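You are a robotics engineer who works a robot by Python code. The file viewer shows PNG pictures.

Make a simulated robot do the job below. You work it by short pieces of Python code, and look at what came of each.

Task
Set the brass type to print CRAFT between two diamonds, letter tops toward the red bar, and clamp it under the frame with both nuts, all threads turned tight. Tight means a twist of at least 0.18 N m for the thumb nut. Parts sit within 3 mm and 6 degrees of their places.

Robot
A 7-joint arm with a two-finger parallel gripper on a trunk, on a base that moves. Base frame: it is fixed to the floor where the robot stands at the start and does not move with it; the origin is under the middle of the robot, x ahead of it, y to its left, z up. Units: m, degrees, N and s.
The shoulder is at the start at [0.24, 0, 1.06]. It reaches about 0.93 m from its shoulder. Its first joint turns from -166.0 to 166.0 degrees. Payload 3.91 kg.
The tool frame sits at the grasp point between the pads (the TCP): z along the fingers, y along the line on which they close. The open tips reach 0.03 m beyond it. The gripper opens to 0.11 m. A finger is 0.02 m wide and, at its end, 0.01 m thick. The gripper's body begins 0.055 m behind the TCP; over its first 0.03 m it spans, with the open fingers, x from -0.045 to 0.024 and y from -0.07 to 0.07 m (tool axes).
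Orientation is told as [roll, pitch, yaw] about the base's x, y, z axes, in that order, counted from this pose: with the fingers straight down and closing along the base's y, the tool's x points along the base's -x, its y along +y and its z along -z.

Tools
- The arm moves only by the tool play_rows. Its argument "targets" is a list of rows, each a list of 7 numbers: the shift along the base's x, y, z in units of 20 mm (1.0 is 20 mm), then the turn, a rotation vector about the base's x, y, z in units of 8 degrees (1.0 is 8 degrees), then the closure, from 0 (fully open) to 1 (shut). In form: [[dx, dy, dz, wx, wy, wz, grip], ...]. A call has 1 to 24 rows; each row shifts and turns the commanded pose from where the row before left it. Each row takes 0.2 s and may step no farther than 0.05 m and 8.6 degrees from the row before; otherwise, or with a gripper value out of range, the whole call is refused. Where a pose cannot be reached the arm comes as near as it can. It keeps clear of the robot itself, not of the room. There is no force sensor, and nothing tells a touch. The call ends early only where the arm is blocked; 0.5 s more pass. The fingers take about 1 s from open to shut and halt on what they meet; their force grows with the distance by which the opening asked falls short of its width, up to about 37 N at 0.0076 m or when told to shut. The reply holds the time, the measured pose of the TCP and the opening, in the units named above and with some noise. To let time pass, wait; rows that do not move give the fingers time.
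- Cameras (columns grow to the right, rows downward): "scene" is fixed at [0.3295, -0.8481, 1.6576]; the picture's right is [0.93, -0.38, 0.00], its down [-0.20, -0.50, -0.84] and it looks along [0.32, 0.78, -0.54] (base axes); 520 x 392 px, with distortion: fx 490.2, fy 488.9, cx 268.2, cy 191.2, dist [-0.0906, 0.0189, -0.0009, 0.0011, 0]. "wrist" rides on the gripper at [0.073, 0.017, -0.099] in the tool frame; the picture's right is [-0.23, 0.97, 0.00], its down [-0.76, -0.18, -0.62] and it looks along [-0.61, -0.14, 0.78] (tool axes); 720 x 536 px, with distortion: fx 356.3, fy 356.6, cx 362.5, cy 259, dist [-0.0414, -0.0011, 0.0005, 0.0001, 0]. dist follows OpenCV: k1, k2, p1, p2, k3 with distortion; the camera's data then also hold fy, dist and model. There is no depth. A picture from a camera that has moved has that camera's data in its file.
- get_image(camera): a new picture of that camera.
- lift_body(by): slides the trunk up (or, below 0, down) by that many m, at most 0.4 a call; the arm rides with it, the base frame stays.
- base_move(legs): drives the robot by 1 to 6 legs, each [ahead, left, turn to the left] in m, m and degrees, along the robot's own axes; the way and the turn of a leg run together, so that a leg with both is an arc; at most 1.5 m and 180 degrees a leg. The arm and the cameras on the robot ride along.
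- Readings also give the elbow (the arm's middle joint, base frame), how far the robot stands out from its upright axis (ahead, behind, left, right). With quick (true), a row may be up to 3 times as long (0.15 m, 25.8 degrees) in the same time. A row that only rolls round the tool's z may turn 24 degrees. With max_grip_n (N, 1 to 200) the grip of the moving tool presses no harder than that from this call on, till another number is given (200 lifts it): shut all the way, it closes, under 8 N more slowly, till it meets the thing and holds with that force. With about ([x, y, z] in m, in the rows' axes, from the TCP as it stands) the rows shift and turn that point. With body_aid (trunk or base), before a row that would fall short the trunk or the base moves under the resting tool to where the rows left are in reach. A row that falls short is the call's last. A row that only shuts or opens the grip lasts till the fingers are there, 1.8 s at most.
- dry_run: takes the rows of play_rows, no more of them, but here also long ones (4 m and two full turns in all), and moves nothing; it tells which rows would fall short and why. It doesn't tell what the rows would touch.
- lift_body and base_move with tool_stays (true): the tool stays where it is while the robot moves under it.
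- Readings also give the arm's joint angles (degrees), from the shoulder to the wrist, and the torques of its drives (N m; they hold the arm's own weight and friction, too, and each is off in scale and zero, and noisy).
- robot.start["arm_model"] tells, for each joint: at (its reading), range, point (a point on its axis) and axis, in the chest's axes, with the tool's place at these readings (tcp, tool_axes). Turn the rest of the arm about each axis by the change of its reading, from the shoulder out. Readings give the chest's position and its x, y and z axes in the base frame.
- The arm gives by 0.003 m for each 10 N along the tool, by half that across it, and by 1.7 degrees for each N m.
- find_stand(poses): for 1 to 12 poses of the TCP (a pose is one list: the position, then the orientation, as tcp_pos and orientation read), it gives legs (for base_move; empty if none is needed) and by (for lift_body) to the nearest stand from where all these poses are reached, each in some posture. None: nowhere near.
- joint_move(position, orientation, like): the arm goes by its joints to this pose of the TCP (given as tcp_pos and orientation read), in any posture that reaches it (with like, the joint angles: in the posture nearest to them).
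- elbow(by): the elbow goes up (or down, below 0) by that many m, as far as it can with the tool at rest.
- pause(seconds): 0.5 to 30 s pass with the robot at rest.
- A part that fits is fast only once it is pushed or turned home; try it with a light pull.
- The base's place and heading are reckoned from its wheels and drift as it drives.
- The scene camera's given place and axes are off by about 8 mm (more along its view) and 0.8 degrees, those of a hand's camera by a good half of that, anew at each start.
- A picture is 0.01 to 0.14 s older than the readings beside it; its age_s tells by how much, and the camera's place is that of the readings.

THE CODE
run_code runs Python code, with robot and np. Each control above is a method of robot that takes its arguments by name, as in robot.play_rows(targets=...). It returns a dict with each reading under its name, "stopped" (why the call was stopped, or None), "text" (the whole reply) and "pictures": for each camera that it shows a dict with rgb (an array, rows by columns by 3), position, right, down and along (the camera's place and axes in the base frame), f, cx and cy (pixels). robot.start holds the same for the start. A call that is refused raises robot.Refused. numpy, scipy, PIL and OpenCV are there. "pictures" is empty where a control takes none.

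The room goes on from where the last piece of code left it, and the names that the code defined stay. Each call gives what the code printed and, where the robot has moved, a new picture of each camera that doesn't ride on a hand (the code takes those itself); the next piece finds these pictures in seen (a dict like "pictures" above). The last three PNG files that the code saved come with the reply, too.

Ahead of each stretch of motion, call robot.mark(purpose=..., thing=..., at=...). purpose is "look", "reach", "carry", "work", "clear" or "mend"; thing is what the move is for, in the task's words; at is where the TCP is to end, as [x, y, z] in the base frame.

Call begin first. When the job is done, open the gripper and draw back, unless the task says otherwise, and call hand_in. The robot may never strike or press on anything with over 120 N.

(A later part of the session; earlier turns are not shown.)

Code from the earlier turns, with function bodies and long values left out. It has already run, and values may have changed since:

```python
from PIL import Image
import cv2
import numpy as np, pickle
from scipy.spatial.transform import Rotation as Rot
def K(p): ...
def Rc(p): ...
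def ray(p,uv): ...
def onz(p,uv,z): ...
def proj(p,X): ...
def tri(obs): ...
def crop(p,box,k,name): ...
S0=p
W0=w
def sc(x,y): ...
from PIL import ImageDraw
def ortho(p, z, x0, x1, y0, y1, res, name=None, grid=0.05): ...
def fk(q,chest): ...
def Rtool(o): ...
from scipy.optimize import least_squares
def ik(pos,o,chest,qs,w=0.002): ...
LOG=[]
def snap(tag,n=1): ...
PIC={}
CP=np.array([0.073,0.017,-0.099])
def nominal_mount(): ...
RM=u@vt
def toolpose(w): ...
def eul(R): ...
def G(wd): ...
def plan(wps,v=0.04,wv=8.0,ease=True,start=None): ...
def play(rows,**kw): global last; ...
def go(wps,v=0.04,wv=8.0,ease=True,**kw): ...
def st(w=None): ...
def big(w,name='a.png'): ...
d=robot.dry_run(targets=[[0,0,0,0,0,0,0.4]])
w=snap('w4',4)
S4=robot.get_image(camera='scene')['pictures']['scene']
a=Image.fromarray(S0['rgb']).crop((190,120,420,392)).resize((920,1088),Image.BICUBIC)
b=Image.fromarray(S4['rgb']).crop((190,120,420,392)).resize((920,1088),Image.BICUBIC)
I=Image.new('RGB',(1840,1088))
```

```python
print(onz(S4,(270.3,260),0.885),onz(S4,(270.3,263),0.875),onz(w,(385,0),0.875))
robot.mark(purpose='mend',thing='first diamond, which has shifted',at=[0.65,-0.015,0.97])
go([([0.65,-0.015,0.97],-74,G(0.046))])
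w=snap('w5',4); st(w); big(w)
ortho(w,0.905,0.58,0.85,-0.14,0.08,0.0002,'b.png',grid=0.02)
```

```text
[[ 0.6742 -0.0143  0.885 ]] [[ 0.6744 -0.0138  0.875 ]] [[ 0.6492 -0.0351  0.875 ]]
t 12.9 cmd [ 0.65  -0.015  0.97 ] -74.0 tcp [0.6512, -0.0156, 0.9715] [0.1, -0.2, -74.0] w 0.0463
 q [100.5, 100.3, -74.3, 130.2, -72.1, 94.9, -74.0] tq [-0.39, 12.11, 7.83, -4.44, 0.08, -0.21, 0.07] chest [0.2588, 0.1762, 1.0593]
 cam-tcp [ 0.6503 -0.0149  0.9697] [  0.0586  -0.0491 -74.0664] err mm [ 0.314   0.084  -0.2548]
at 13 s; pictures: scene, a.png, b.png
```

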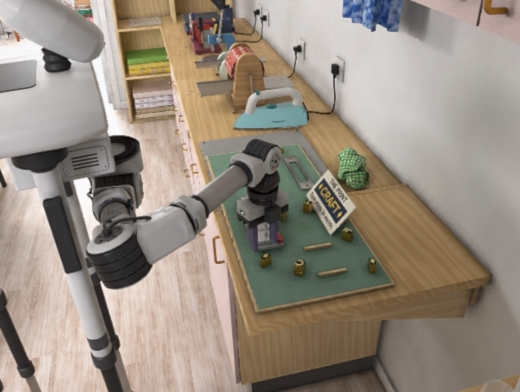

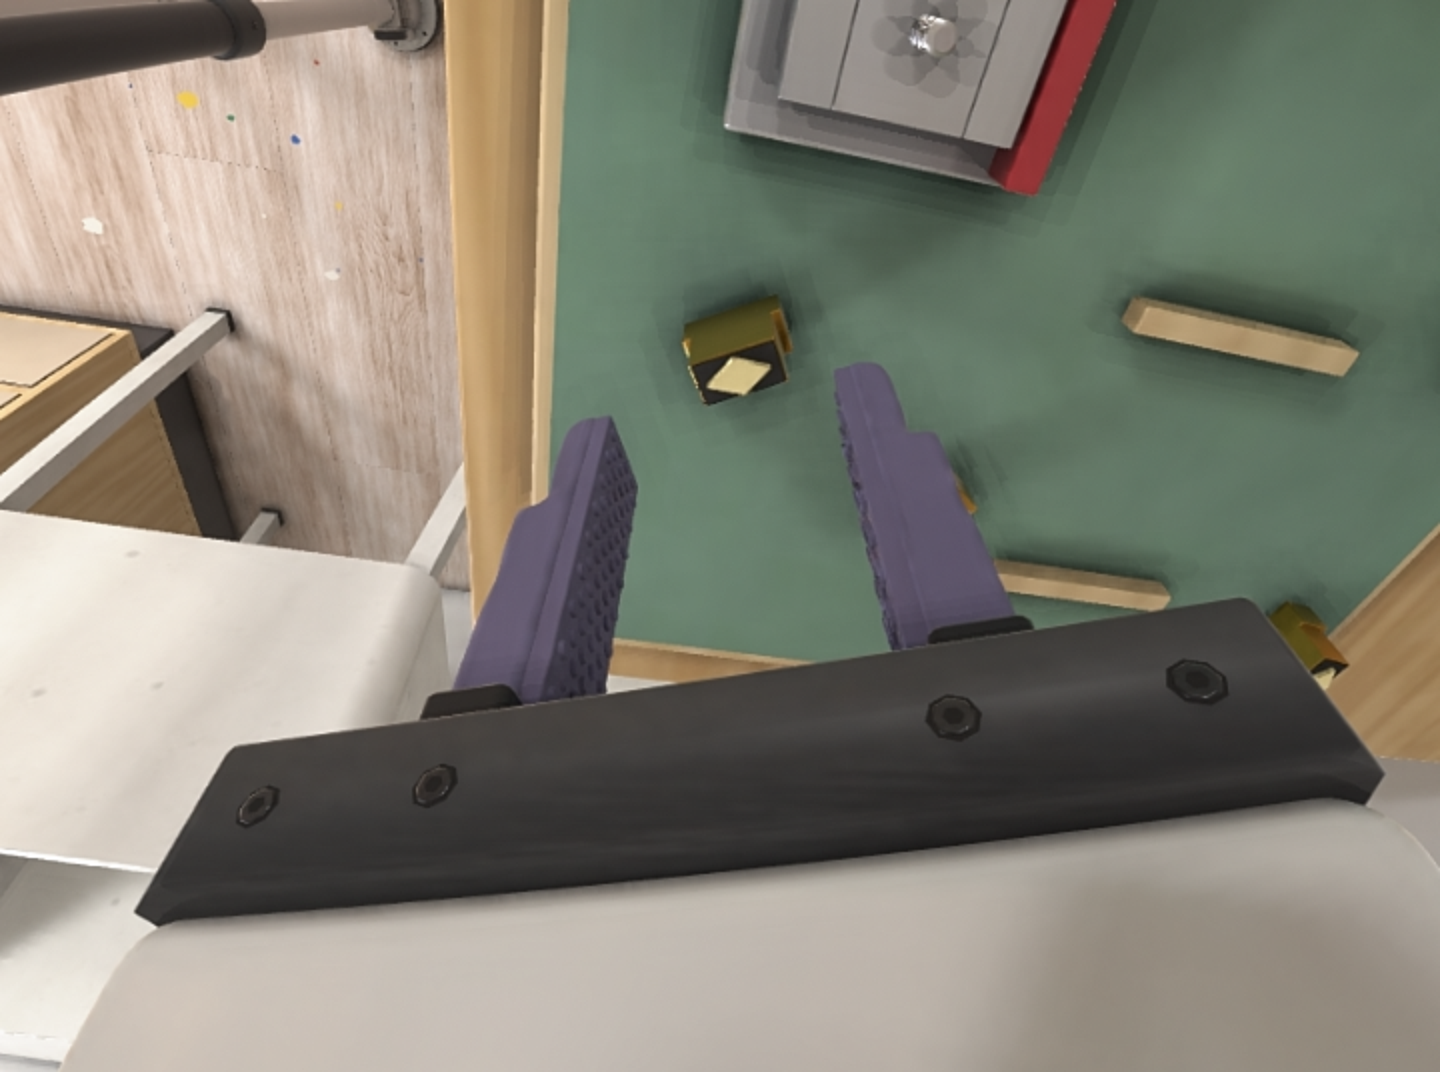

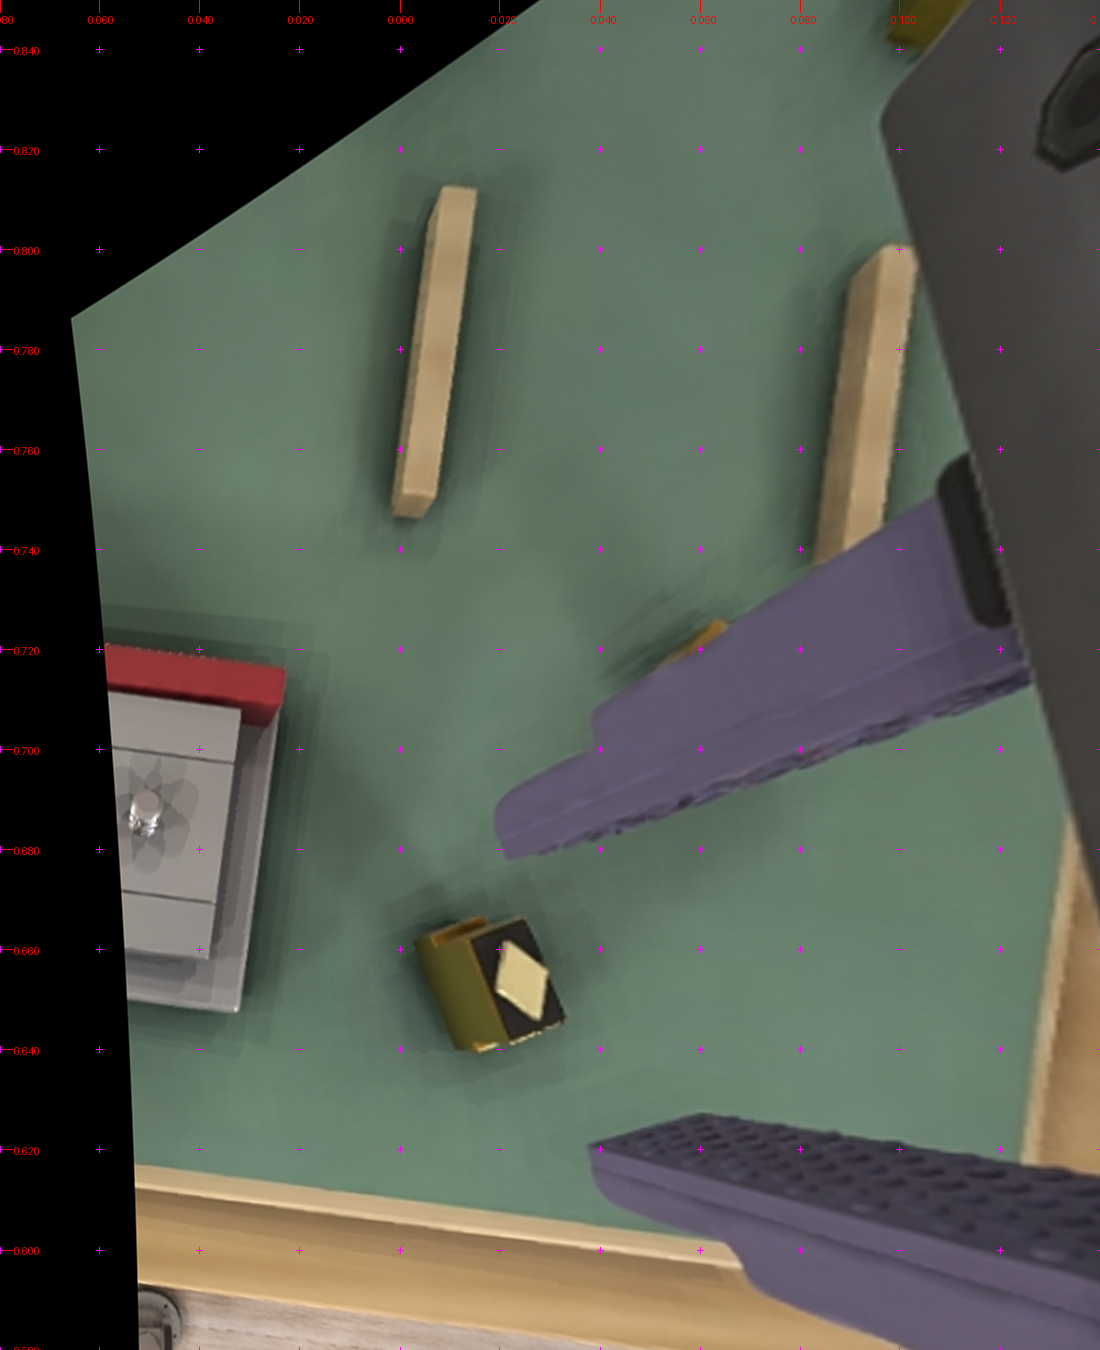

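```python
CH=np.array([0.2595,0.1775,1.0597])
CMD={'w1':([0.678,0.5405,1.1016],0),'w2':([0.69,0.22,1.02],-35),'w3':([0.672,0.07,1.0],-62),'w4':([0.643,-0.106,0.965],-74),'w5':([0.65,-0.015,0.97],-74)}
for k,(c,y) in CMD.items():
    PIC[k]['cmd']=dict(p=np.array(c),yaw=y)
    L=PIC[k]['last']; t,R,_=fk(np.array(L['joint angles']),CH)
    print(k,'fk',(t-c)*1000,eul(R)-[0,0,y],'tcp',(np.array(L['tcp_pos'])-c)*1000,'cam',(toolpose(PIC[k])[0]-c)*1000,eul(toolpose(PIC[k])[1])-[0,0,y])
def tile(items,name,k=6,cols=3):
    ims=[]
    for w_,box in items:
        I=Image.fromarray(w_['rgb']).crop(box).resize(((box[2]-box[0])*k,(box[3]-box[1])*k),Image.BICUBIC); d=ImageDraw.Draw(I)
        for u in range((box[0]+9)//10*10,box[2],10):
            x=(u-box[0]+0.5)*k; d.line([(x,0),(x,6)],fill=(255,0,0)); d.text((x-8,7),str(u),fill=(255,255,0))
        for v in range((box[1]+9)//10*10,box[3],10):
            y=(v-box[1]+0.5)*k; d.line([(0,y),(6,y)],fill=(255,0,0)); d.text((8,y-5),str(v),fill=(255,255,0))
        ims.append(I)
    W=max(i.width for i in ims);H=max(i.height for i in ims)
    O=Image.new('RGB',(W*min(cols,len(ims)),H*((len(ims)+cols-1)//cols)))
    for j,i in enumerate(ims): O.paste(i,(W*(j%cols),H*(j//cols)))
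    O.save(name)
tile([(PIC['w5'],(270,130,470,300))],'a.png',k=7)
tile([(PIC['w3'],(300,80,480,240))],'b.png',k=7)
tile([(PIC['w2'],(320,60,480,220))],'c.png',k=7)
```

```text
w1 fk [ 0.7235 -0.2941  2.047 ] [-0.0199 -0.0338 -0.0269] tcp [-0.3 -0.3  0.5] cam [-0.0179 -0.0437 -0.0229] [-0.0303  0.025   0.0853]
w2 fk [0.1289 0.6985 3.2449] [ 0.0043  0.0267 -0.0533] tcp [-0.2  0.4  1.9] cam [0.8246 2.0598 1.2949] [0.0405 0.0731 0.145 ]
w3 fk [1.708  0.3786 2.3519] [0.0378 0.045  0.0685] tcp [ 1.6 -0.1  2.8] cam [0.9555 0.1915 1.0177] [ 0.0163 -0.0177  0.1226]
w4 fk [-0.5635  0.294  -0.2489] [ 0.0596 -0.0477 -0.1398] tcp [-0.2 -0.7 -0.2] cam [-0.2859  2.0331 -0.5162] [ 0.017  -0.0697 -0.021 ]
w5 fk [0.6213 0.2127 1.0177] [ 0.1752 -0.0886 -0.0895] tcp [ 1.2 -0.6  1.5] cam [ 0.314   0.084  -0.2548] [ 0.0586 -0.0491 -0.0664]
at 13 s; pictures: a.png, b.png, c.png
```

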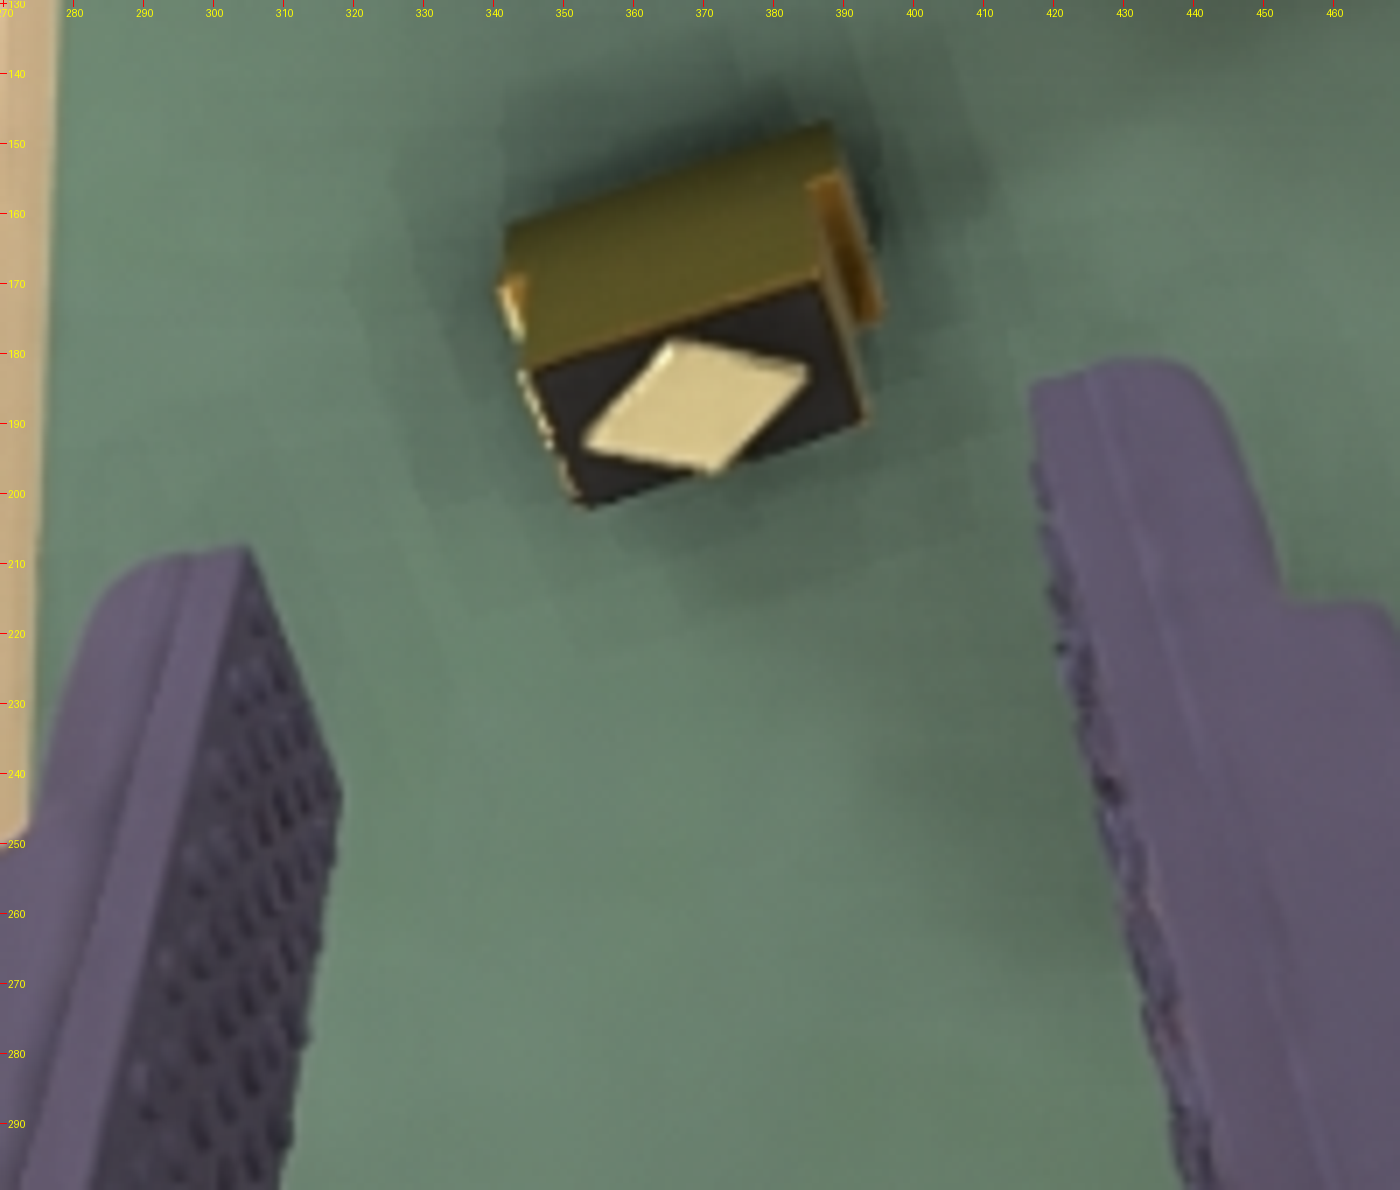

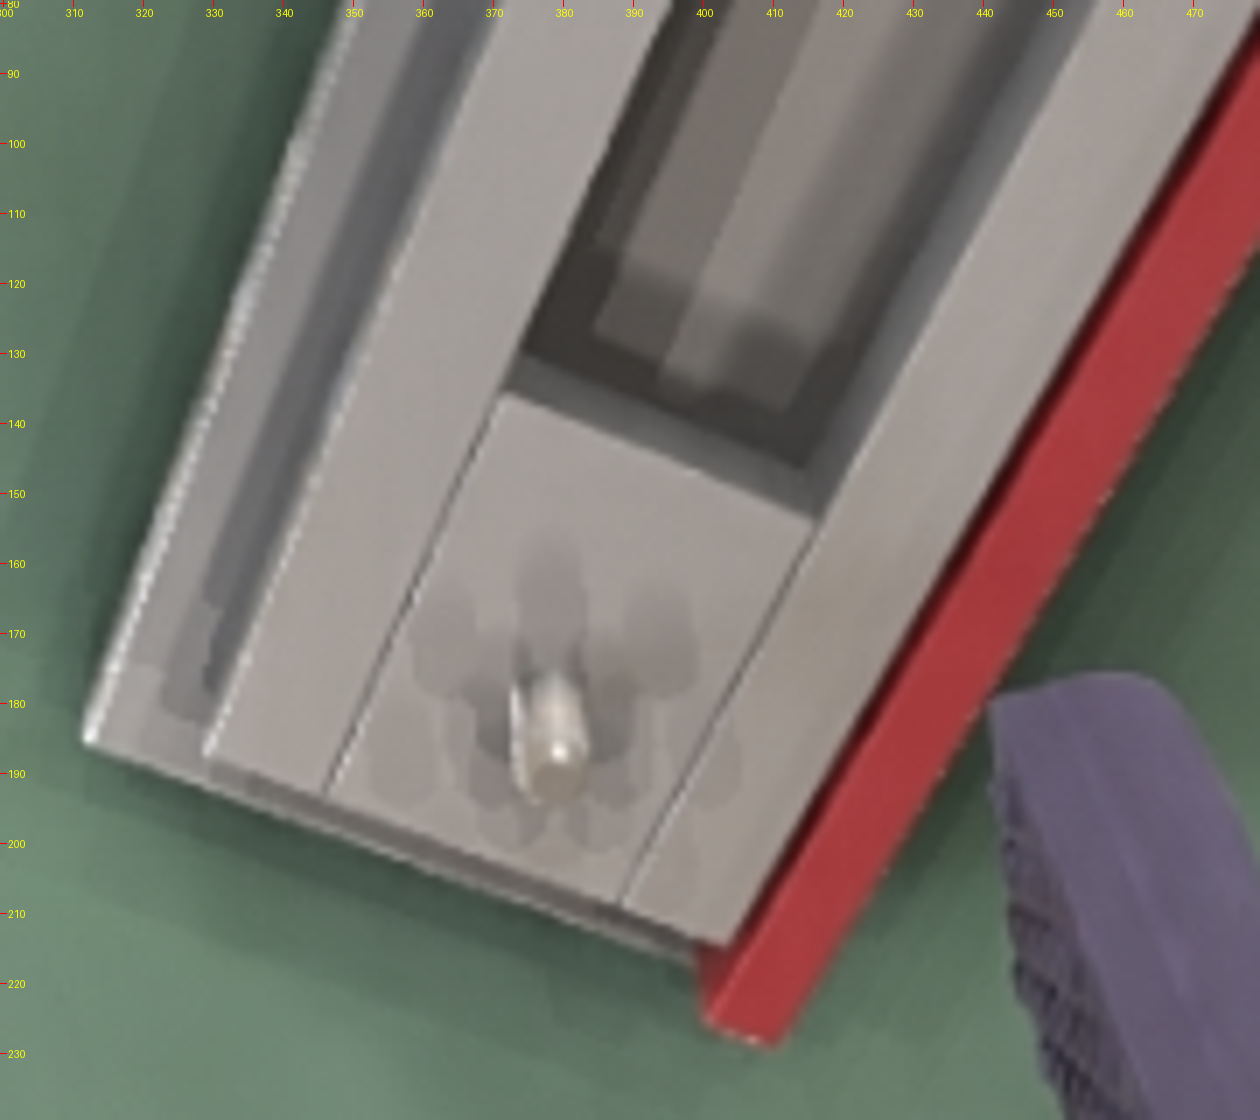

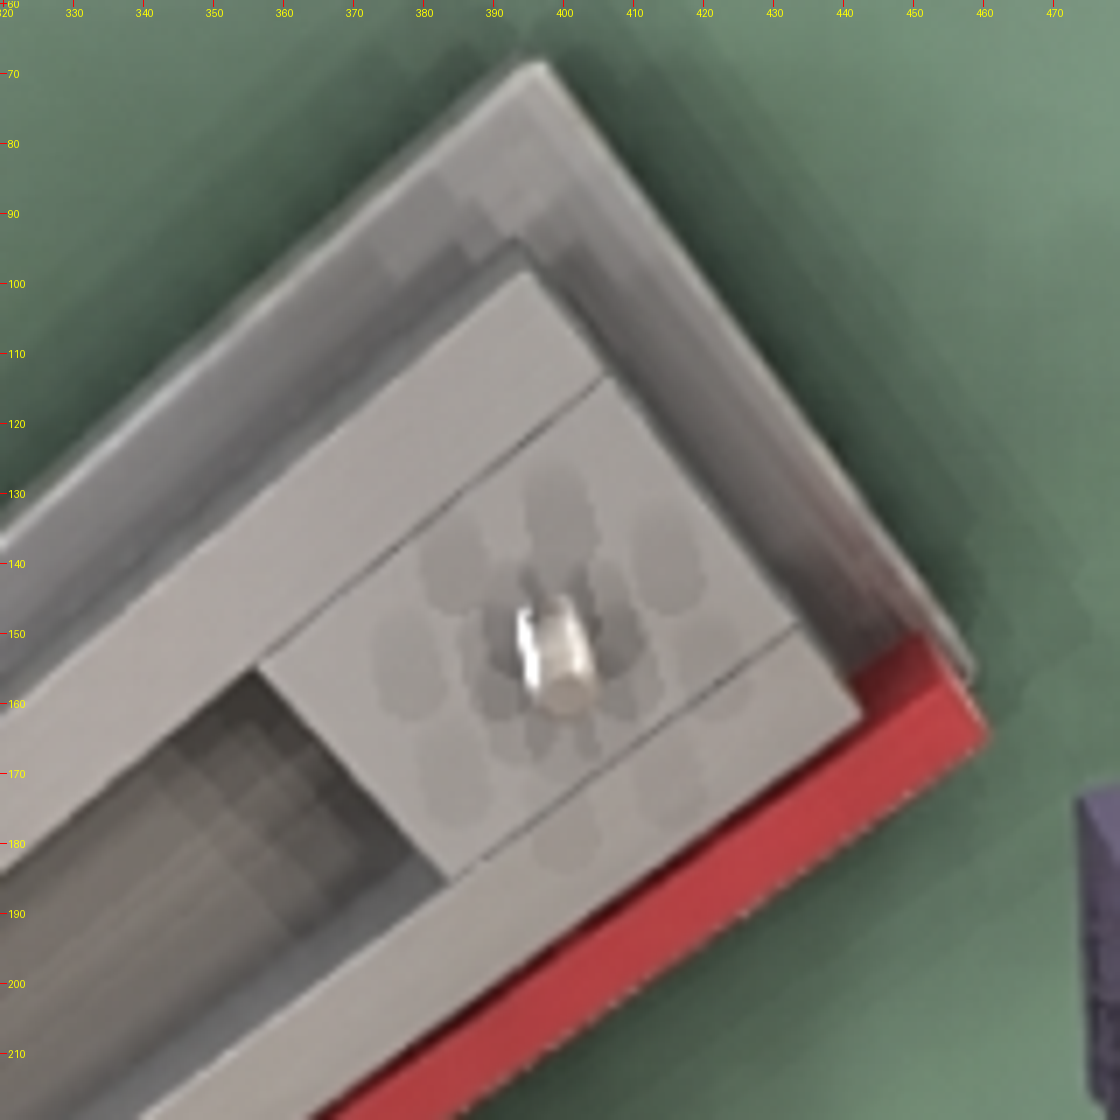

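```python
def h(x,y): return np.array([x/2-0.25,y/2-0.25])
def c7(x,y,o): return np.array([o[0]+x/7-0.5,o[1]+y/7-0.5])
def prior(w):
    L=w['last']; t,R,_=fk(np.array(L['joint angles']),CH if w.get('tag','w0')!='w0' else np.array([0.1391,0.0007,1.0594]))
    t2,R2=toolpose(w)
    tt=(0.4*(t-np.array([0.0002,0,0.0009]))+0.3*np.array(L['tcp_pos'])+0.3*(t2+np.array([0,-0.0005,0.0005])))
    return tt,Rot.from_matrix([R,R2]).mean().as_matrix()
def mkcam(w,t,R,m):
    RMm=RM@Rot.from_rotvec(m[3:6]).as_matrix().T
    Rw=RMm@R.T
    c=dict(w); c['position']=t+R@(CP+m[:3]); c['right'],c['down'],c['along']=Rw; c['t']=t; c['R']=R
    return c
def viewcam(w,dv,m):
    if 'pr' not in w: w['pr']=prior(w)
    t,R=w['pr']
    return mkcam(w,t+dv[:3],Rot.from_rotvec(dv[3:]).as_matrix()@R,m)
def chp(P,u,v,z):
    c,s=np.cos(P['cth']),np.sin(P['cth'])
    return np.array([P['cx']+c*u-s*v,P['cy']+s*u+c*v,z])
P=dict(cx=0.703,cy=0.14,cth=np.radians(-6.3),zb=0.895,Lb=0.1,Wb=0.026,Ls=0.062,Ws=0.0145,zf=0.885,zr=0.9,ur0=0.028,ur1=0.034,Lr=0.11,zp=0.885,Lp=0.11,Wp=0.036,Lst=0.087,zs=0.91,
       fx=0.0105,fz=0.03,fy=0.0)
CPT=dict(
 SLn=lambda P:chp(P,-P['Ws'],P['Ls'],P['zb']),SLf=lambda P:chp(P,P['Ws'],P['Ls'],P['zb']),
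 SRn=lambda P:chp(P,-P['Ws'],-P['Ls'],P['zb']),SRf=lambda P:chp(P,P['Ws'],-P['Ls'],P['zb']),
 SRn0=lambda P:chp(P,-P['Ws'],-P['Ls'],P['zf']),SRf0=lambda P:chp(P,P['Ws'],-P['Ls'],P['zf']),
 BLn=lambda P:chp(P,-P['Wb'],P['Lb'],P['zb']),BLf=lambda P:chp(P,P['Wb'],P['Lb'],P['zb']),
 BRn=lambda P:chp(P,-P['Wb'],-P['Lb'],P['zb']),BRf=lambda P:chp(P,P['Wb'],-P['Lb'],P['zb']),
 MLn=lambda P:chp(P,-P['Ws'],P['Lb'],P['zb']),MLf=lambda P:chp(P,P['Ws'],P['Lb'],P['zb']),
 MRn=lambda P:chp(P,-P['Ws'],-P['Lb'],P['zb']),MRf=lambda P:chp(P,P['Ws'],-P['Lb'],P['zb']),
 PLn=lambda P:chp(P,-P['Wp'],P['Lp'],P['zp']),PRn=lambda P:chp(P,-P['Wp'],-P['Lp'],P['zp']),PLf=lambda P:chp(P,P['Wp'],P['Lp'],P['zp']),
 RLf=lambda P:chp(P,P['ur1'],P['Lr'],P['zr']),RRf=lambda P:chp(P,P['ur1'],-P['Lr'],P['zr']),
 RLn=lambda P:chp(P,P['ur0'],P['Lr'],P['zr']),RRn=lambda P:chp(P,P['ur0'],-P['Lr'],P['zr']),
 StL=lambda P:chp(P,0,P['Lst'],P['zs']),StR=lambda P:chp(P,0,-P['Lst'],P['zs']))
o3=(300,80);o2=(320,60);o5=(270,130)
OBS=[('w3','SRn',c7(502,392,o3)),('w3','SRf',c7(820,523,o3)),('w3','SRn0',c7(522,352,o3)),('w3','SRf0',c7(808,470,o3)),('w3','BRn',c7(203,755,o3)),('w3','BRf',c7(727,948,o3)),
 ('w3','MRn',c7(325,797,o3)),('w3','MRf',c7(617,906,o3)),('w3','PRn',c7(82,743,o3)),('w3','RRf',c7(778,1049,o3)),('w3','RRn',c7(704,1022,o3)),('w3','StR',c7(558,783,o3)),
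 ('w2','SLn',c7(257,666,o2)),('w2','SLf',c7(448,884,o2)),('w2','BLn',c7(527,268,o2)),('w2','BLf',c7(864,714,o2)),('w2','MLn',c7(610,373,o2)),('w2','MLf',c7(799,624,o2)),
 ('w2','PLn',c7(540,58,o2)),('w2','PLf',c7(978,668,o2)),('w2','RLf',c7(991,737,o2)),('w2','RLn',c7(946,676,o2)),('w2','StL',c7(570,697,o2)),('w2','PRn',h(362,526)),('w2','BRn',h(385,549)),
 ('w5','BRn',h(779,98)),('w5','BRf',h(1011,148)),('w5','MRn',h(832,108)),('w5','MRf',h(963,137)),('w5','PRn',h(724,127)),('w5','RRf',h(1035,195)),('w5','RRn',h(1002,187)),('w5','StR',h(938,35)),
 ('w1','SLn',h(88,403)),('w1','SLf',h(117,446)),('w1','PLn',h(173,342)),('w1','RLf',h(225,478)),
 ('w0','SLf',(265.1,281.1)),('w0','SLn',(258.9,262.1)),('w0','SRn',(148.9,270.9)),('w0','SRf',(159.6,288.1)),('w0','PRn',(104.5,252)),('w0','PLn',(301.5,235.3)),('w0','BLn',(292.5,250.3)),('w0','BLf',(302,286.3)),('w0','BRn',(110.3,265)),('w0','RLf',(310,292)),('w0','RRf',(129.5,304))]
# free points
FREE={'st2a':[('w4',h(1341,387)),('w5',h(1170,596))],'st2b':[('w4',h(1324,410)),('w5',h(1159,611))],
 'A1':[('w3',h(1198,51)),('w2',h(770,522))],'A2':[('w3',h(1211,151)),('w2',h(769,570))],'A3':[('w3',h(1124,192)),('w2',h(715,568))],'A4':[('w3',h(1106,100)),('w2',h(715,520))],
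 'fl1':[('w3',h(260,97)),('w4',h(280,67)),('w5',h(295,140))],'fl2':[('w3',h(196,61)),('w4',h(212,43)),('w5',h(231,118))],'fl3':[('w3',h(292,170)),('w4',h(326,140)),('w5',h(339,206))],
 'card':[('w3',h(1127,513)),('w1',h(66,639))]}
FING=[('w5',1,-1,c7(247,545,o5)),('w5',-1,-1,c7(343,795,o5)),('w5',1,1,c7(1029,385,o5)),
 ('w3',1,-1,h(567,426)),('w3',-1,-1,h(597,494)),('w3',1,1,c7(988,700,o3)),
 ('w2',1,-1,h(512,436)),('w2',-1,-1,h(543,502)),('w2',1,1,c7(1074,796,o2)),
 ('w1',1,-1,h(474,445)),('w1',-1,-1,h(508,510)),('w1',1,1,h(993,339)),('w1',-1,1,h(993,415))]
W0['tag']='w0'
VW=['w0','w1','w2','w3','w4','w5']
keys=list(P); fk_=list(FREE)
def unpack(x):
    m=x[:6]; dv={v:x[6+6*i:12+6*i] for i,v in enumerate(VW)}; o=6+6*len(VW)
    Pp=dict(zip(keys,x[o:o+len(keys)])); o+=len(keys)
    F={k:x[o+3*i:o+3*i+3] for i,k in enumerate(fk_)}
    return m,dv,Pp,F
def res(x,verbose=False):
    m,dv,Pp,F=unpack(x); cams={v:viewcam(PIC[v],dv[v],m) for v in VW}
    r=[m[:3]/0.004,m[3:]/np.radians(0.5),[(Pp['fz']-0.03)/0.001,(Pp['fx']-0.01)/0.001,Pp['fy']/0.0005]]
    for v in VW: r+=[dv[v][:3]/(0.0006 if v!='w0' else 0.004),dv[v][3:]/np.radians(0.08 if v!='w0' else 0.3)]
    for v,n,uv in OBS:
        e=proj(cams[v],CPT[n](Pp))[0]-uv; r.append(e/0.4)
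        if verbose and abs(e).max()>0.7: print(v,n,e)
    for k in fk_:
        for v,uv in FREE[k]:
            e=proj(cams[v],F[k])[0]-uv; r.append(e/0.5)
            if verbose and abs(e).max()>0.7: print(v,k,e)
    for v,sx,sy,uv in FING:
        c=cams[v]; wd=PIC[v]['last']['gripper_width'] if v!='w2' else 0.0882
        e=proj(c,c['t']+c['R']@np.array([sx*Pp['fx'],sy*(wd/2+Pp['fy']),Pp['fz']]))[0]-uv; r.append(e/0.4)
        if verbose: print('fing',v,sx,sy,e)
    return np.concatenate(r)
x0=np.r_[np.zeros(6+6*len(VW)),[P[k] for k in keys],np.concatenate([tri([(PIC[v],uv) for v,uv in FREE[k]])[0] for k in fk_])]
r=least_squares(res,x0,loss='soft_l1',x_scale=0.001)
res(r.x,True); M,dv,P,F=unpack(r.x)
sd=np.sqrt(np.diag(np.linalg.inv(r.jac.T@r.jac)))
print('mount',M[:3]*1000,np.degrees(M[3:]),'sd',sd[:3]*1000,np.degrees(sd[3:6]))
for v in VW: print(v,dv[v][:3]*1000,np.degrees(dv[v][3:]))
print({k:round(v,4) for k,v in P.items()},np.degrees(P['cth'])); print(F)
```

```text
w3 SRn0 [-2.7591 -0.5801]
w3 SRf0 [-0.1433  0.9051]
w5 MRf [-1.0942 -0.1646]
w5 StR [3.3169 0.5062]
w1 SLf [2.344  2.8967]
w1 PLn [-0.7349 -0.2532]
fing w5 1 -1 [0.3407 0.362 ]
fing w5 -1 -1 [-0.1404 -0.6398]
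fing w5 1 1 [-0.08    0.0577]
fing w3 1 -1 [-0.1476 -0.3788]
fing w3 -1 -1 [-0.5475 -0.3094]
fing w3 1 1 [0.308  0.0307]
fing w2 1 -1 [ 3.5538 -0.326 ]
fing w2 -1 -1 [4.086 0.041]
fing w2 1 1 [-4.4238  0.7047]
fing w1 1 -1 [-0.556   0.1069]
fing w1 -1 -1 [-0.1814  0.2849]
fing w1 1 1 [ 0.1014 -0.9638]
fing w1 -1 1 [0.2334 0.9721]
mount [ 5.9048  0.3857 -2.4229] [-0.0285  0.0199 -0.0482] sd [0.5954 0.3685 1.1755] [0.1172 0.1887 0.1076]
w0 [-1.4486 -2.7841  2.1859] [0.0514 0.0474 0.0381]
w1 [ 0.5799 -0.1296  0.3562] [-0.0462 -0.0191  0.1579]
w2 [-0.4184  0.0473 -0.0758] [ 0.0202 -0.0011 -0.0017]
w3 [0.0915 0.5426 0.0615] [-0.008   0.0516 -0.0145]
w4 [-0.0426  0.0168 -0.2412] [-0.0003 -0.0336  0.006 ]
w5 [-0.0921 -0.3288 -0.1136] [ 0.0035 -0.0048 -0.0219]
{'cx': np.float64(0.698), 'cy': np.float64(0.1442), 'cth': np.float64(-0.1338), 'zb': np.float64(0.9022), 'Lb': np.float64(0.1055), 'Wb': np.float64(0.026), 'Ls': np.float64(0.065), 'Ws': np.float64(0.0144), 'zf': np.float64(0.8922), 'zr': np.float64(0.9031), 'ur0': np.float64(0.0272), 'ur1': np.float64(0.0351), 'Lr': np.float64(0.1134), 'zp': np.float64(0.8887), 'Lp': np.float64(0.1155), 'Wp': np.float64(0.0357), 'Lst': np.float64(0.0882), 'zs': np.float64(0.9184), 'fx': np.float64(0.0093), 'fz': np.float64(0.0301), 'fy': np.float64(0.0006)} -7.664989426530791
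{'st2a': array([ 0.8177, -0.1092,  0.8893]), 'st2b': array([ 0.8165, -0.1166,  0.8897]), 'A1': array([0.7633, 0.1633, 0.9084]), 'A2': array([0.7801, 0.1454, 0.9088]), 'A3': array([0.7647, 0.1301, 0.9073]), 'A4': array([0.7492, 0.1477, 0.9051]), 'fl1': array([ 0.0567, -0.1535, -0.0169]), 'fl2': array([-0.0267, -0.1267, -0.0174]), 'fl3': array([ 0.0994, -0.2402, -0.0073]), 'card': array([0.8535, 0.0211, 0.8802])}
at 13 s; pictures: none, as the robot has not moved
```

```python
from scipy.ndimage import map_coordinates, gaussian_filter
BODY=np.array([(0,536),(0,500),(66,452),(112,368),(620,294),(632,298),(700,385),(720,400),(720,536)],np.int32)
BM=np.zeros((536,720),np.uint8); cv2.fillPoly(BM,[BODY],1); BM=cv2.dilate(BM,np.ones((9,9),np.uint8))
def Rz(a): c,s=np.cos(a),np.sin(a); return np.array([[c,-s,0],[s,c,0],[0,0,1.]])
def fingerboxes(c,wd):
    B=[]
    for s in(1,-1):
        for (y0,y1,z0,z1,xx) in[(-0.0003,0.0125,0.0,0.0312,0.0105),(-0.0003,0.020,-0.06,0.013,0.0115),(-0.002,0.028,-0.06,-0.045,0.016)]:
            B.append((c['t']+c['R']@np.array([0,s*(wd/2+(y0+y1)/2),(z0+z1)/2]),c['R'],np.array([xx,(y1-y0)/2,(z1-z0)/2])))
    return B
def occluded(X,o,boxes,eps=0.0004):
    oc=np.zeros(len(X),bool)
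    for cen,R,hs in boxes:
        a=(X-cen)@R; b=(o-cen)@R; d=b-a; d[np.abs(d)<1e-12]=1e-12
        hh=np.maximum(hs-eps,1e-5)
        t1=(-hh-a)/d;t2=(hh-a)/d
        tn=np.minimum(t1,t2).max(1);tf=np.maximum(t1,t2).min(1)
        oc|=(tn<tf)&(tf>0)&(tn<1)
    return oc
def detect(c,segs,boxes,rad=2.5,step=3.0,thr=3.0):
    img=c['rgb'].astype(float); out=[]
    o=np.array(c['position']); boxes=boxes+fingerboxes(c,c['last']['gripper_width'])
    ds=np.arange(-rad-1,rad+1.01,0.25)
    for i,(A,B) in enumerate(segs):
        if min((A-o)@c['along'],(B-o)@c['along'])<0.02: continue
        e=proj(c,[A,B]); Lp=np.linalg.norm(e[1]-e[0])
        if Lp<6 or Lp>3000: continue
        n=int(min(40,max(2,(Lp-4)/step))); ts=np.linspace(2.5/Lp,1-2.5/Lp,n)
        X=A+ts[:,None]*(B-A); uv=proj(c,X); tg=proj(c,X+0.001*(B-A))-uv; tg/=np.linalg.norm(tg,axis=1,keepdims=True); nn=np.c_[-tg[:,1],tg[:,0]]
        ok=(uv[:,0]>6)&(uv[:,0]<713)&(uv[:,1]>6)&(uv[:,1]<529)&~occluded(X,o,boxes)
        cc=(X-o)@Rc(c).T; ok&=np.hypot(cc[:,0],cc[:,1])<1.4*cc[:,2]
        for j in np.where(ok)[0]:
            if BM[int(uv[j,1]),int(uv[j,0])]: continue
            pts=uv[j]+ds[:,None,None]*nn[j]+np.arange(-1.5,1.6,1)[None,:,None]*tg[j]
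            pr=np.stack([map_coordinates(img[...,k],[pts[...,1],pts[...,0]],order=1).mean(1) for k in range(3)],1)
            g=np.linalg.norm(pr[4:]-pr[:-4],axis=1); dd=ds[2:-2]
            g=gaussian_filter(g,1.0)
            pk=[k for k in range(1,len(g)-1) if g[k]>=g[k-1] and g[k]>g[k+1] and g[k]>thr]
            if not pk: continue
            k=max(pk,key=lambda k:g[k]*np.exp(-0.5*(dd[k]/(rad*0.7))**2))
            sub=0.5*(g[k-1]-g[k+1])/(g[k-1]-2*g[k]+g[k+1])*0.25
            out.append((i,ts[j],*(uv[j]+(dd[k]+sub)*nn[j]),*nn[j],min(1,g[k]/15)*np.sqrt(min(1,12/n))))
    return np.array(out).reshape(-1,7)
def eres(c,segs,D):
    if not len(D): return np.zeros(0)
    S=np.array(segs); i=D[:,0].astype(int); X=S[i,0]+D[:,1:2]*(S[i,1]-S[i,0])
    return ((proj(c,X)-D[:,2:4])*D[:,4:6]).sum(1)*D[:,6]
def chase_model(P):
    f=lambda u,v,z:chp(P,u,v,z); S=[]; zb=P['zb']
    for s in(1,-1):
        S+=[(f(s*P['Ws'],-P['Ls'],zb),f(s*P['Ws'],P['Ls'],zb)),(f(-P['Ws'],s*P['Ls'],zb),f(P['Ws'],s*P['Ls'],zb)),
            (f(s*P['Wb'],-P['Lb'],zb),f(s*P['Wb'],P['Lb'],zb)),(f(-P['Wb'],s*P['Lb'],zb),f(P['Wb'],s*P['Lb'],zb)),
            (f(P['ur0'],s*P['Lr'],P['zr']),f(P['ur1'],s*P['Lr'],P['zr'])),(f(-P['Wp'],s*P['Lp'],P['zp']),f(P['ur0'],s*P['Lp'],P['zp'])),
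            (f(-P['Ws'],s*P['Ls'],P['zf']),f(P['Ws'],s*P['Ls'],P['zf']))]
    S+=[(f(P['ur1'],-P['Lr'],P['zr']),f(P['ur1'],P['Lr'],P['zr'])),(f(-P['Wp'],-P['Lp'],P['zp']),f(-P['Wp'],P['Lp'],P['zp']))]
    R=Rz(P['cth']); B=[]; zm=(zb+0.885)/2; hz=(zb-0.885)/2
    for s in(1,-1):
        B+=[(f(s*(P['Ws']+P['Wb'])/2,0,zm),R,np.array([(P['Wb']-P['Ws'])/2,P['Lb'],hz])),(f(0,s*(P['Ls']+P['Lb'])/2,zm),R,np.array([P['Wb'],(P['Lb']-P['Ls'])/2,hz])),
            (f(0,s*P['Lst'],(zb+P['zs'])/2),R,np.array([0.004,0.004,(P['zs']-zb)/2+0.001]))]
    B+=[(f((P['ur0']+P['ur1'])/2,0,(P['zr']+0.885)/2),R,np.array([(P['ur1']-P['ur0'])/2,P['Lr'],(P['zr']-0.885)/2]))]
    return S,B
def type_model(P,pos,R,wd):
    # local: x toward the letter's top, y across, z up from the foot
    f=lambda x,y,z:pos+R@np.array([x,y,z]); D1,D2,hs,ht=P['D1'],P['D2'],P['hs'],P['ht']; w2=wd/2; S=[]
    for s in(1,-1):
        S+=[(f(s*D1,-w2,ht),f(s*D1,w2,ht)),(f(-D1,s*w2,ht),f(D1,s*w2,ht)),(f(s*D2,-w2,hs),f(s*D2,w2,hs)),(f(s*D2,-w2,0),f(s*D2,w2,0)),(f(-D2,s*w2,0),f(D2,s*w2,0))]
        for q in(1,-1): S+=[(f(s*D1,q*w2,hs),f(s*D1,q*w2,ht)),(f(s*D2,q*w2,0),f(s*D2,q*w2,hs))]
    B=[(f(0,0,hs/2),R,np.array([D2,w2,hs/2])),(f(0,0,ht/2),R,np.array([D1,w2,ht/2])),(f(0,0,ht+0.0004),R,np.array([D1-0.002,w2-0.0005,0.0012]))]
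    return S,B
def piece(P,n): return type_model(P,np.array([P[n+'x'],P[n+'y'],P.get(n+'z',P['zm'])]),Rz(P[n+'t']),P[n+'w'])
def overlay(c,segs,boxes,box,k,D=None):
    I=Image.fromarray(c['rgb']).crop(box).resize(((box[2]-box[0])*k,(box[3]-box[1])*k),Image.BICUBIC); d=ImageDraw.Draw(I)
    o=np.array(c['position']); bx=boxes+fingerboxes(c,c['last']['gripper_width'])
    for A,B in segs:
        if min((A-o)@c['along'],(B-o)@c['along'])<0.02: continue
        n=int(np.linalg.norm(B-A)/0.0007)+2; X=A+np.linspace(0,1,n)[:,None]*(B-A); uv=(proj(c,X)-box[:2]+0.5)*k; oc=occluded(X,o,bx)
        for (x,y),q in zip(uv,oc):
            if not q and -5<x<I.width+5 and -5<y<I.height+5: d.ellipse([x-1,y-1,x+1,y+1],fill=(0,255,255))
    return I
def sheet(ims,name,cols=3):
    W=max(i.width for i in ims);H=max(i.height for i in ims)
    O=Image.new('RGB',(W*min(cols,len(ims)),H*((len(ims)+cols-1)//cols)))
    for j,i in enumerate(ims): O.paste(i,(W*(j%cols),H*(j//cols)))
    O.save(name)
def around(c,X,r=50):
    u,v=proj(c,X)[0]; return (int(u-r),int(v-r),int(u+r),int(v+r))
CAM={v:viewcam(PIC[v],dv[v],M) for v in VW}
def rect(c,uvs,z):
    X=onz(c,uvs,z); print(X.mean(0),np.round([np.linalg.norm(X[i]-X[(i+1)%4]) for i in range(4)],4),np.round([np.degrees(np.arctan2(*(X[(i+1)%4]-X[i])[[1,0]])) for i in range(4)],1))
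for z in(0.908,):
    rect(CAM['w5'],[c7(525,372,o5),c7(826,275,o5),c7(872,420,o5),c7(580,514,o5)],z)
    rect(CAM['w4'],[h(1099,190),h(1134,256),h(1046,319),h(1005,259)],z)
    rect(CAM['w3'],[h(1198,51),h(1211,151),h(1124,192),h(1106,100)],z)
    rect(CAM['w2'],[h(1108,268),h(1128,318),h(1063,352),h(1041,303)],z)
    rect(CAM['w2'],[h(1386,39),h(1404,102),h(1357,137),h(1338,73)],z)
print(tri([(CAM['w5'],c7(835,120,o5))]*1+[(S0,(0,0))])[0] if 0 else '')
print(onz(CAM['w5'],[c7(835,120,o5),c7(506,226,o5)],0.880),onz(CAM['w5'],[c7(840,173,o5),c7(887,320,o5),c7(497,287,o5)],0.890))
ortho(CAM['w2'],0.908,0.72,0.9,0.1,0.42,0.00022,'a.png',grid=0.02)
```

```text
[ 0.6535 -0.0182  0.908 ] [0.0226 0.0119 0.0228 0.0122] [  22.   -68.5 -157.3  110.6]
[ 0.7168 -0.073   0.908 ] [0.0184 0.0219 0.019  0.0223] [ -45.4 -133.9  135.9   44.5]
[0.7641 0.1467 0.908 ] [0.0248 0.0221 0.0241 0.0221] [ -46.6 -136.6  133.3   45.1]
[0.7786 0.2917 0.908 ] [0.0199 0.0215 0.0204 0.0212] [ -11.7 -104.1  167.4   74.4]
[0.7807 0.3812 0.908 ] [0.0196 0.0133 0.0205 0.0129] [ -5.9 -92.4 173.1  83.9]

[[ 0.6641 -0.0079  0.88  ]
 [ 0.6382 -0.0179  0.88  ]] [[ 0.6639 -0.0082  0.89  ]
 [ 0.6687 -0.02    0.89  ]
 [ 0.638  -0.0187  0.89  ]]
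at 13 s; pictures: a.png
```

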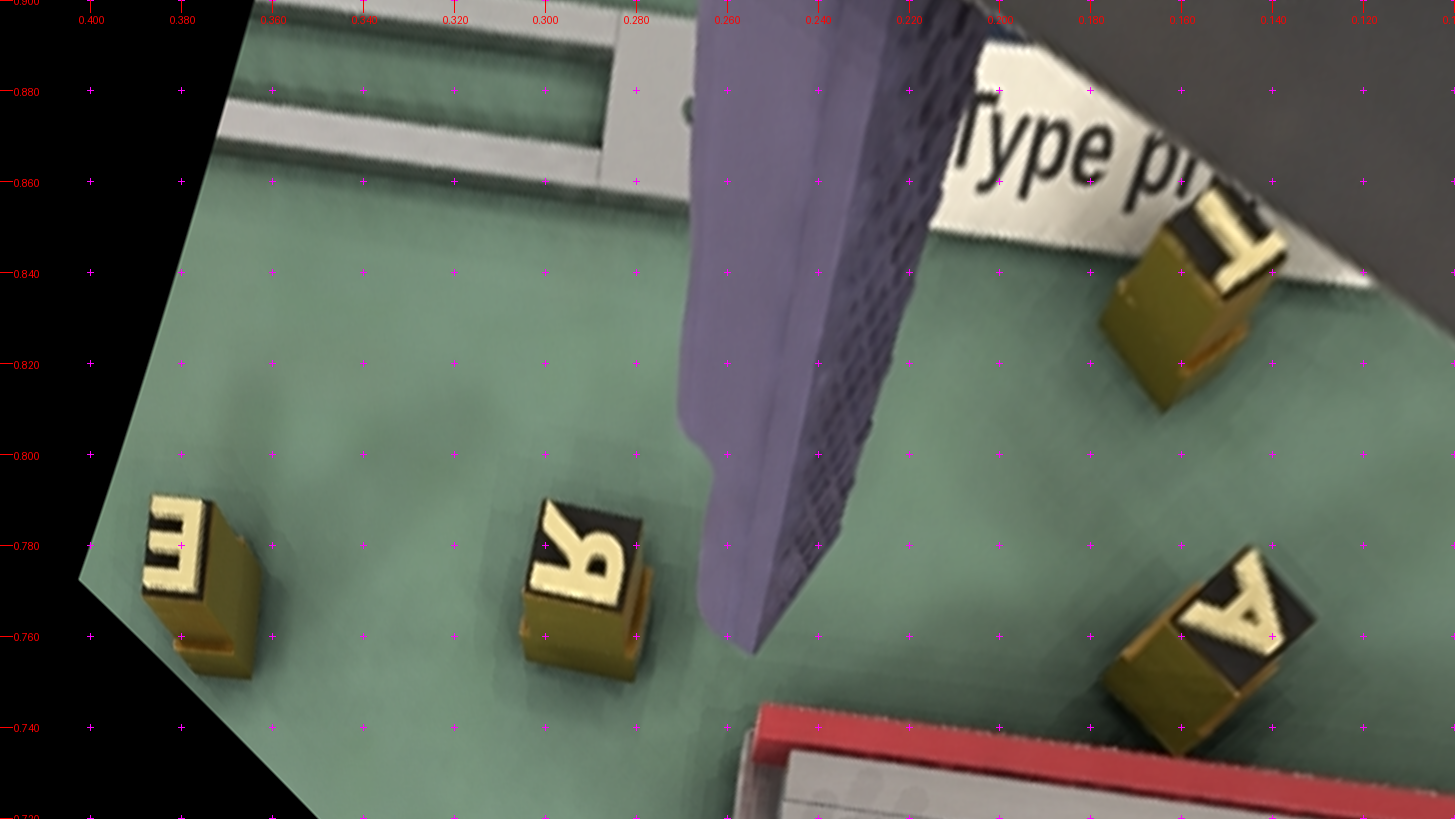

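```python
P.update(zm=0.880,D1=0.011,D2=0.0138,hs=0.010,ht=0.028)
for n,(x,y,t,wd) in dict(D=(0.6535,-0.0182,22,0.012),C=(0.7168,-0.073,45,0.0187),A=(0.7641,0.1467,-136,0.0244),R=(0.7786,0.2917,-103,0.0202),E=(0.7807,0.3812,-6,0.013),T=(0.847,0.1505,-137,0.018)).items():
    P[n+'x']=x;P[n+'y']=y;P[n+'t']=np.radians(t);P[n+'w']=wd
SEE={'w0':['R','E'],'w1':['A','R','T'],'w2':['A','R','E','T'],'w3':['A','T','C'],'w4':['C'],'w5':['D']}
def scene_model(P,names,chase=True):
    S,B=chase_model(P) if chase else ([],[])
    for n in names:
        s,b=piece(P,n); S+=s;B+=b
    return S,B
FING=[f for f in FING]
def BA(rads):
    global P,M,dv,F,CAM
    keys=list(P)
    def unp(x):
        m=x[:6]; d={v:x[6+6*i:12+6*i] for i,v in enumerate(VW)}; o=6+6*len(VW)
        Pp=dict(zip(keys,x[o:o+len(keys)])); o+=len(keys)
        return m,d,Pp,{k:x[o+3*i:o+3*i+3] for i,k in enumerate(fk_)}
    for rad in rads:
        CAM={v:viewcam(PIC[v],dv[v],M) for v in VW}
        DET={v:detect(CAM[v],*scene_model(P,SEE[v]),rad=rad) for v in VW}
        x0=np.r_[M,np.concatenate([dv[v] for v in VW]),[P[k] for k in keys],np.concatenate([F[k] for k in fk_])]
        def f(x):
            m,d,Pp,Fp=unp(x); cams={v:viewcam(PIC[v],d[v],m) for v in VW}
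            r=[m[:3]/0.004,m[3:]/np.radians(0.5),[(Pp['fz']-0.03)/0.001,(Pp['fx']-0.01)/0.001,Pp['fy']/0.0005],(x-x0)/0.05]
            for v in VW:
                r+=[d[v][:3]/(0.0005 if v!='w0' else 0.004),d[v][3:]/np.radians(0.06 if v!='w0' else 0.3)]
                r.append(eres(cams[v],scene_model(Pp,SEE[v])[0],DET[v])/0.8)
            for v,n,uv in OBS:
                if n[:2]=='St': r.append((proj(cams[v],CPT[n](Pp))[0]-uv)/0.7)
            for k in fk_:
                for v,uv in FREE[k]: r.append((proj(cams[v],Fp[k])[0]-uv)/0.6)
            for v,sx,sy,uv in FING:
                c=cams[v]; wd=PIC[v]['last']['gripper_width']
                r.append((proj(c,c['t']+c['R']@np.array([sx*Pp['fx'],sy*(wd/2+Pp['fy']),Pp['fz']]))[0]-uv)/0.5)
            return np.concatenate(r)
        r=least_squares(f,x0,loss='soft_l1',x_scale=0.001,max_nfev=8)
        M,dv,P,F=unp(r.x)
    CAM={v:viewcam(PIC[v],dv[v],M) for v in VW}
    sd=np.sqrt(np.diag(np.linalg.inv(r.jac.T@r.jac)))
    print('mount',M[:3]*1000,np.degrees(M[3:]),'sd',sd[:3]*1000,np.degrees(sd[3:6]))
    for v in VW: 
        e=eres(CAM[v],scene_model(P,SEE[v])[0],DET[v]); print(v,dv[v][:3]*1000,np.degrees(dv[v][3:]),len(e),np.std(e).round(2) if len(e) else '')
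    o=6+6*len(VW)
    print(', '.join('%s %.4f(%.1f)'%(k,np.degrees(P[k]) if k[-1]=='t' and k not in('ht','Lst') or k=='cth' else P[k],sd[o+i]*1000) for i,k in enumerate(keys)))
import time; t0=time.time()
BA([3,2,1.5]); print(time.time()-t0)
ims=[overlay(CAM[v],*scene_model(P,SEE[v]),around(CAM[v],[P[n+'x'],P[n+'y'],0.895],45),5) for v,n in[('w5','D'),('w4','C'),('w3','A'),('w2','R'),('w2','A'),('w2','E'),('w3','T'),('w3','C'),('w2','T')]]
sheet(ims,'a.png')
sheet([overlay(CAM['w3'],*chase_model(P),(300,60,480,240),5),overlay(CAM['w5'],*chase_model(P),(350,0,560,110),5),overlay(CAM['w2'],*chase_model(P),(280,60,480,240),5)],'b.png',2)
```

```text
mount [ 6.2896  0.6713 -2.6731] [ 0.0748 -0.0542 -0.0495] sd [0.5165 0.2607 1.1853] [0.0839 0.1119 0.0822]
w0 [-0.6353 -3.0618 -0.55  ] [-0.0743 -0.0908 -0.0473] 215 0.37
w1 [ 0.3075 -0.0461  0.1931] [-0.0579 -0.012   0.0036] 255 0.34
w2 [-0.6574 -0.0987 -0.6231] [0.0053 0.0009 0.0003] 534 0.46
w3 [-0.2771  0.632   0.1578] [0.0192 0.0174 0.0151] 443 0.32
w4 [ 0.032  -0.3111  0.0566] [-0.0045 -0.0479 -0.0059] 115 0.47
w5 [0.5074 0.053  0.011 ] [ 0.0027 -0.0075 -0.007 ] 155 0.38
cx 0.6970(0.5), cy 0.1446(0.5), cth -7.6388(1.7), zb 0.9036(1.4), Lb 0.1052(0.2), Wb 0.0260(0.1), Ls 0.0650(0.2), Ws 0.0145(0.1), zf 0.8925(1.5), zr 0.9046(1.7), ur0 0.0330(49.9), ur1 0.0353(0.6), Lr 0.1126(50.0), zp 0.8905(1.4), Lp 0.1153(0.2), Wp 0.0358(0.2), Lst 0.0879(0.3), zs 0.9199(1.5), fx 0.0093(0.1), fz 0.0301(1.0), fy 0.0006(0.2), zm 0.8800(1.4), D1 0.0111(0.0), D2 0.0138(0.1), hs 0.0118(0.3), ht 0.0280(0.2), Dx 0.6538(0.5), Dy -0.0180(0.7), Dt 21.3739(10.8), Dw 0.0121(0.2), Cx 0.7169(0.5), Cy -0.0733(0.8), Ct 45.3084(6.7), Cw 0.0194(0.2), Ax 0.7636(0.5), Ay 0.1463(0.5), At -136.9172(6.3), Aw 0.0242(0.2), Rx 0.7774(0.6), Ry 0.2917(0.5), Rt -101.6853(10.5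), Rw 0.0205(0.3), Ex 0.7790(0.7), Ey 0.3807(0.6), Et -7.1493(11.3), Ew 0.0133(0.2), Tx 0.8471(0.7), Ty 0.1500(0.6), Tt -143.7887(10.5), Tw 0.0183(0.2)
28.767532348632812
at 13 s; pictures: a.png
```

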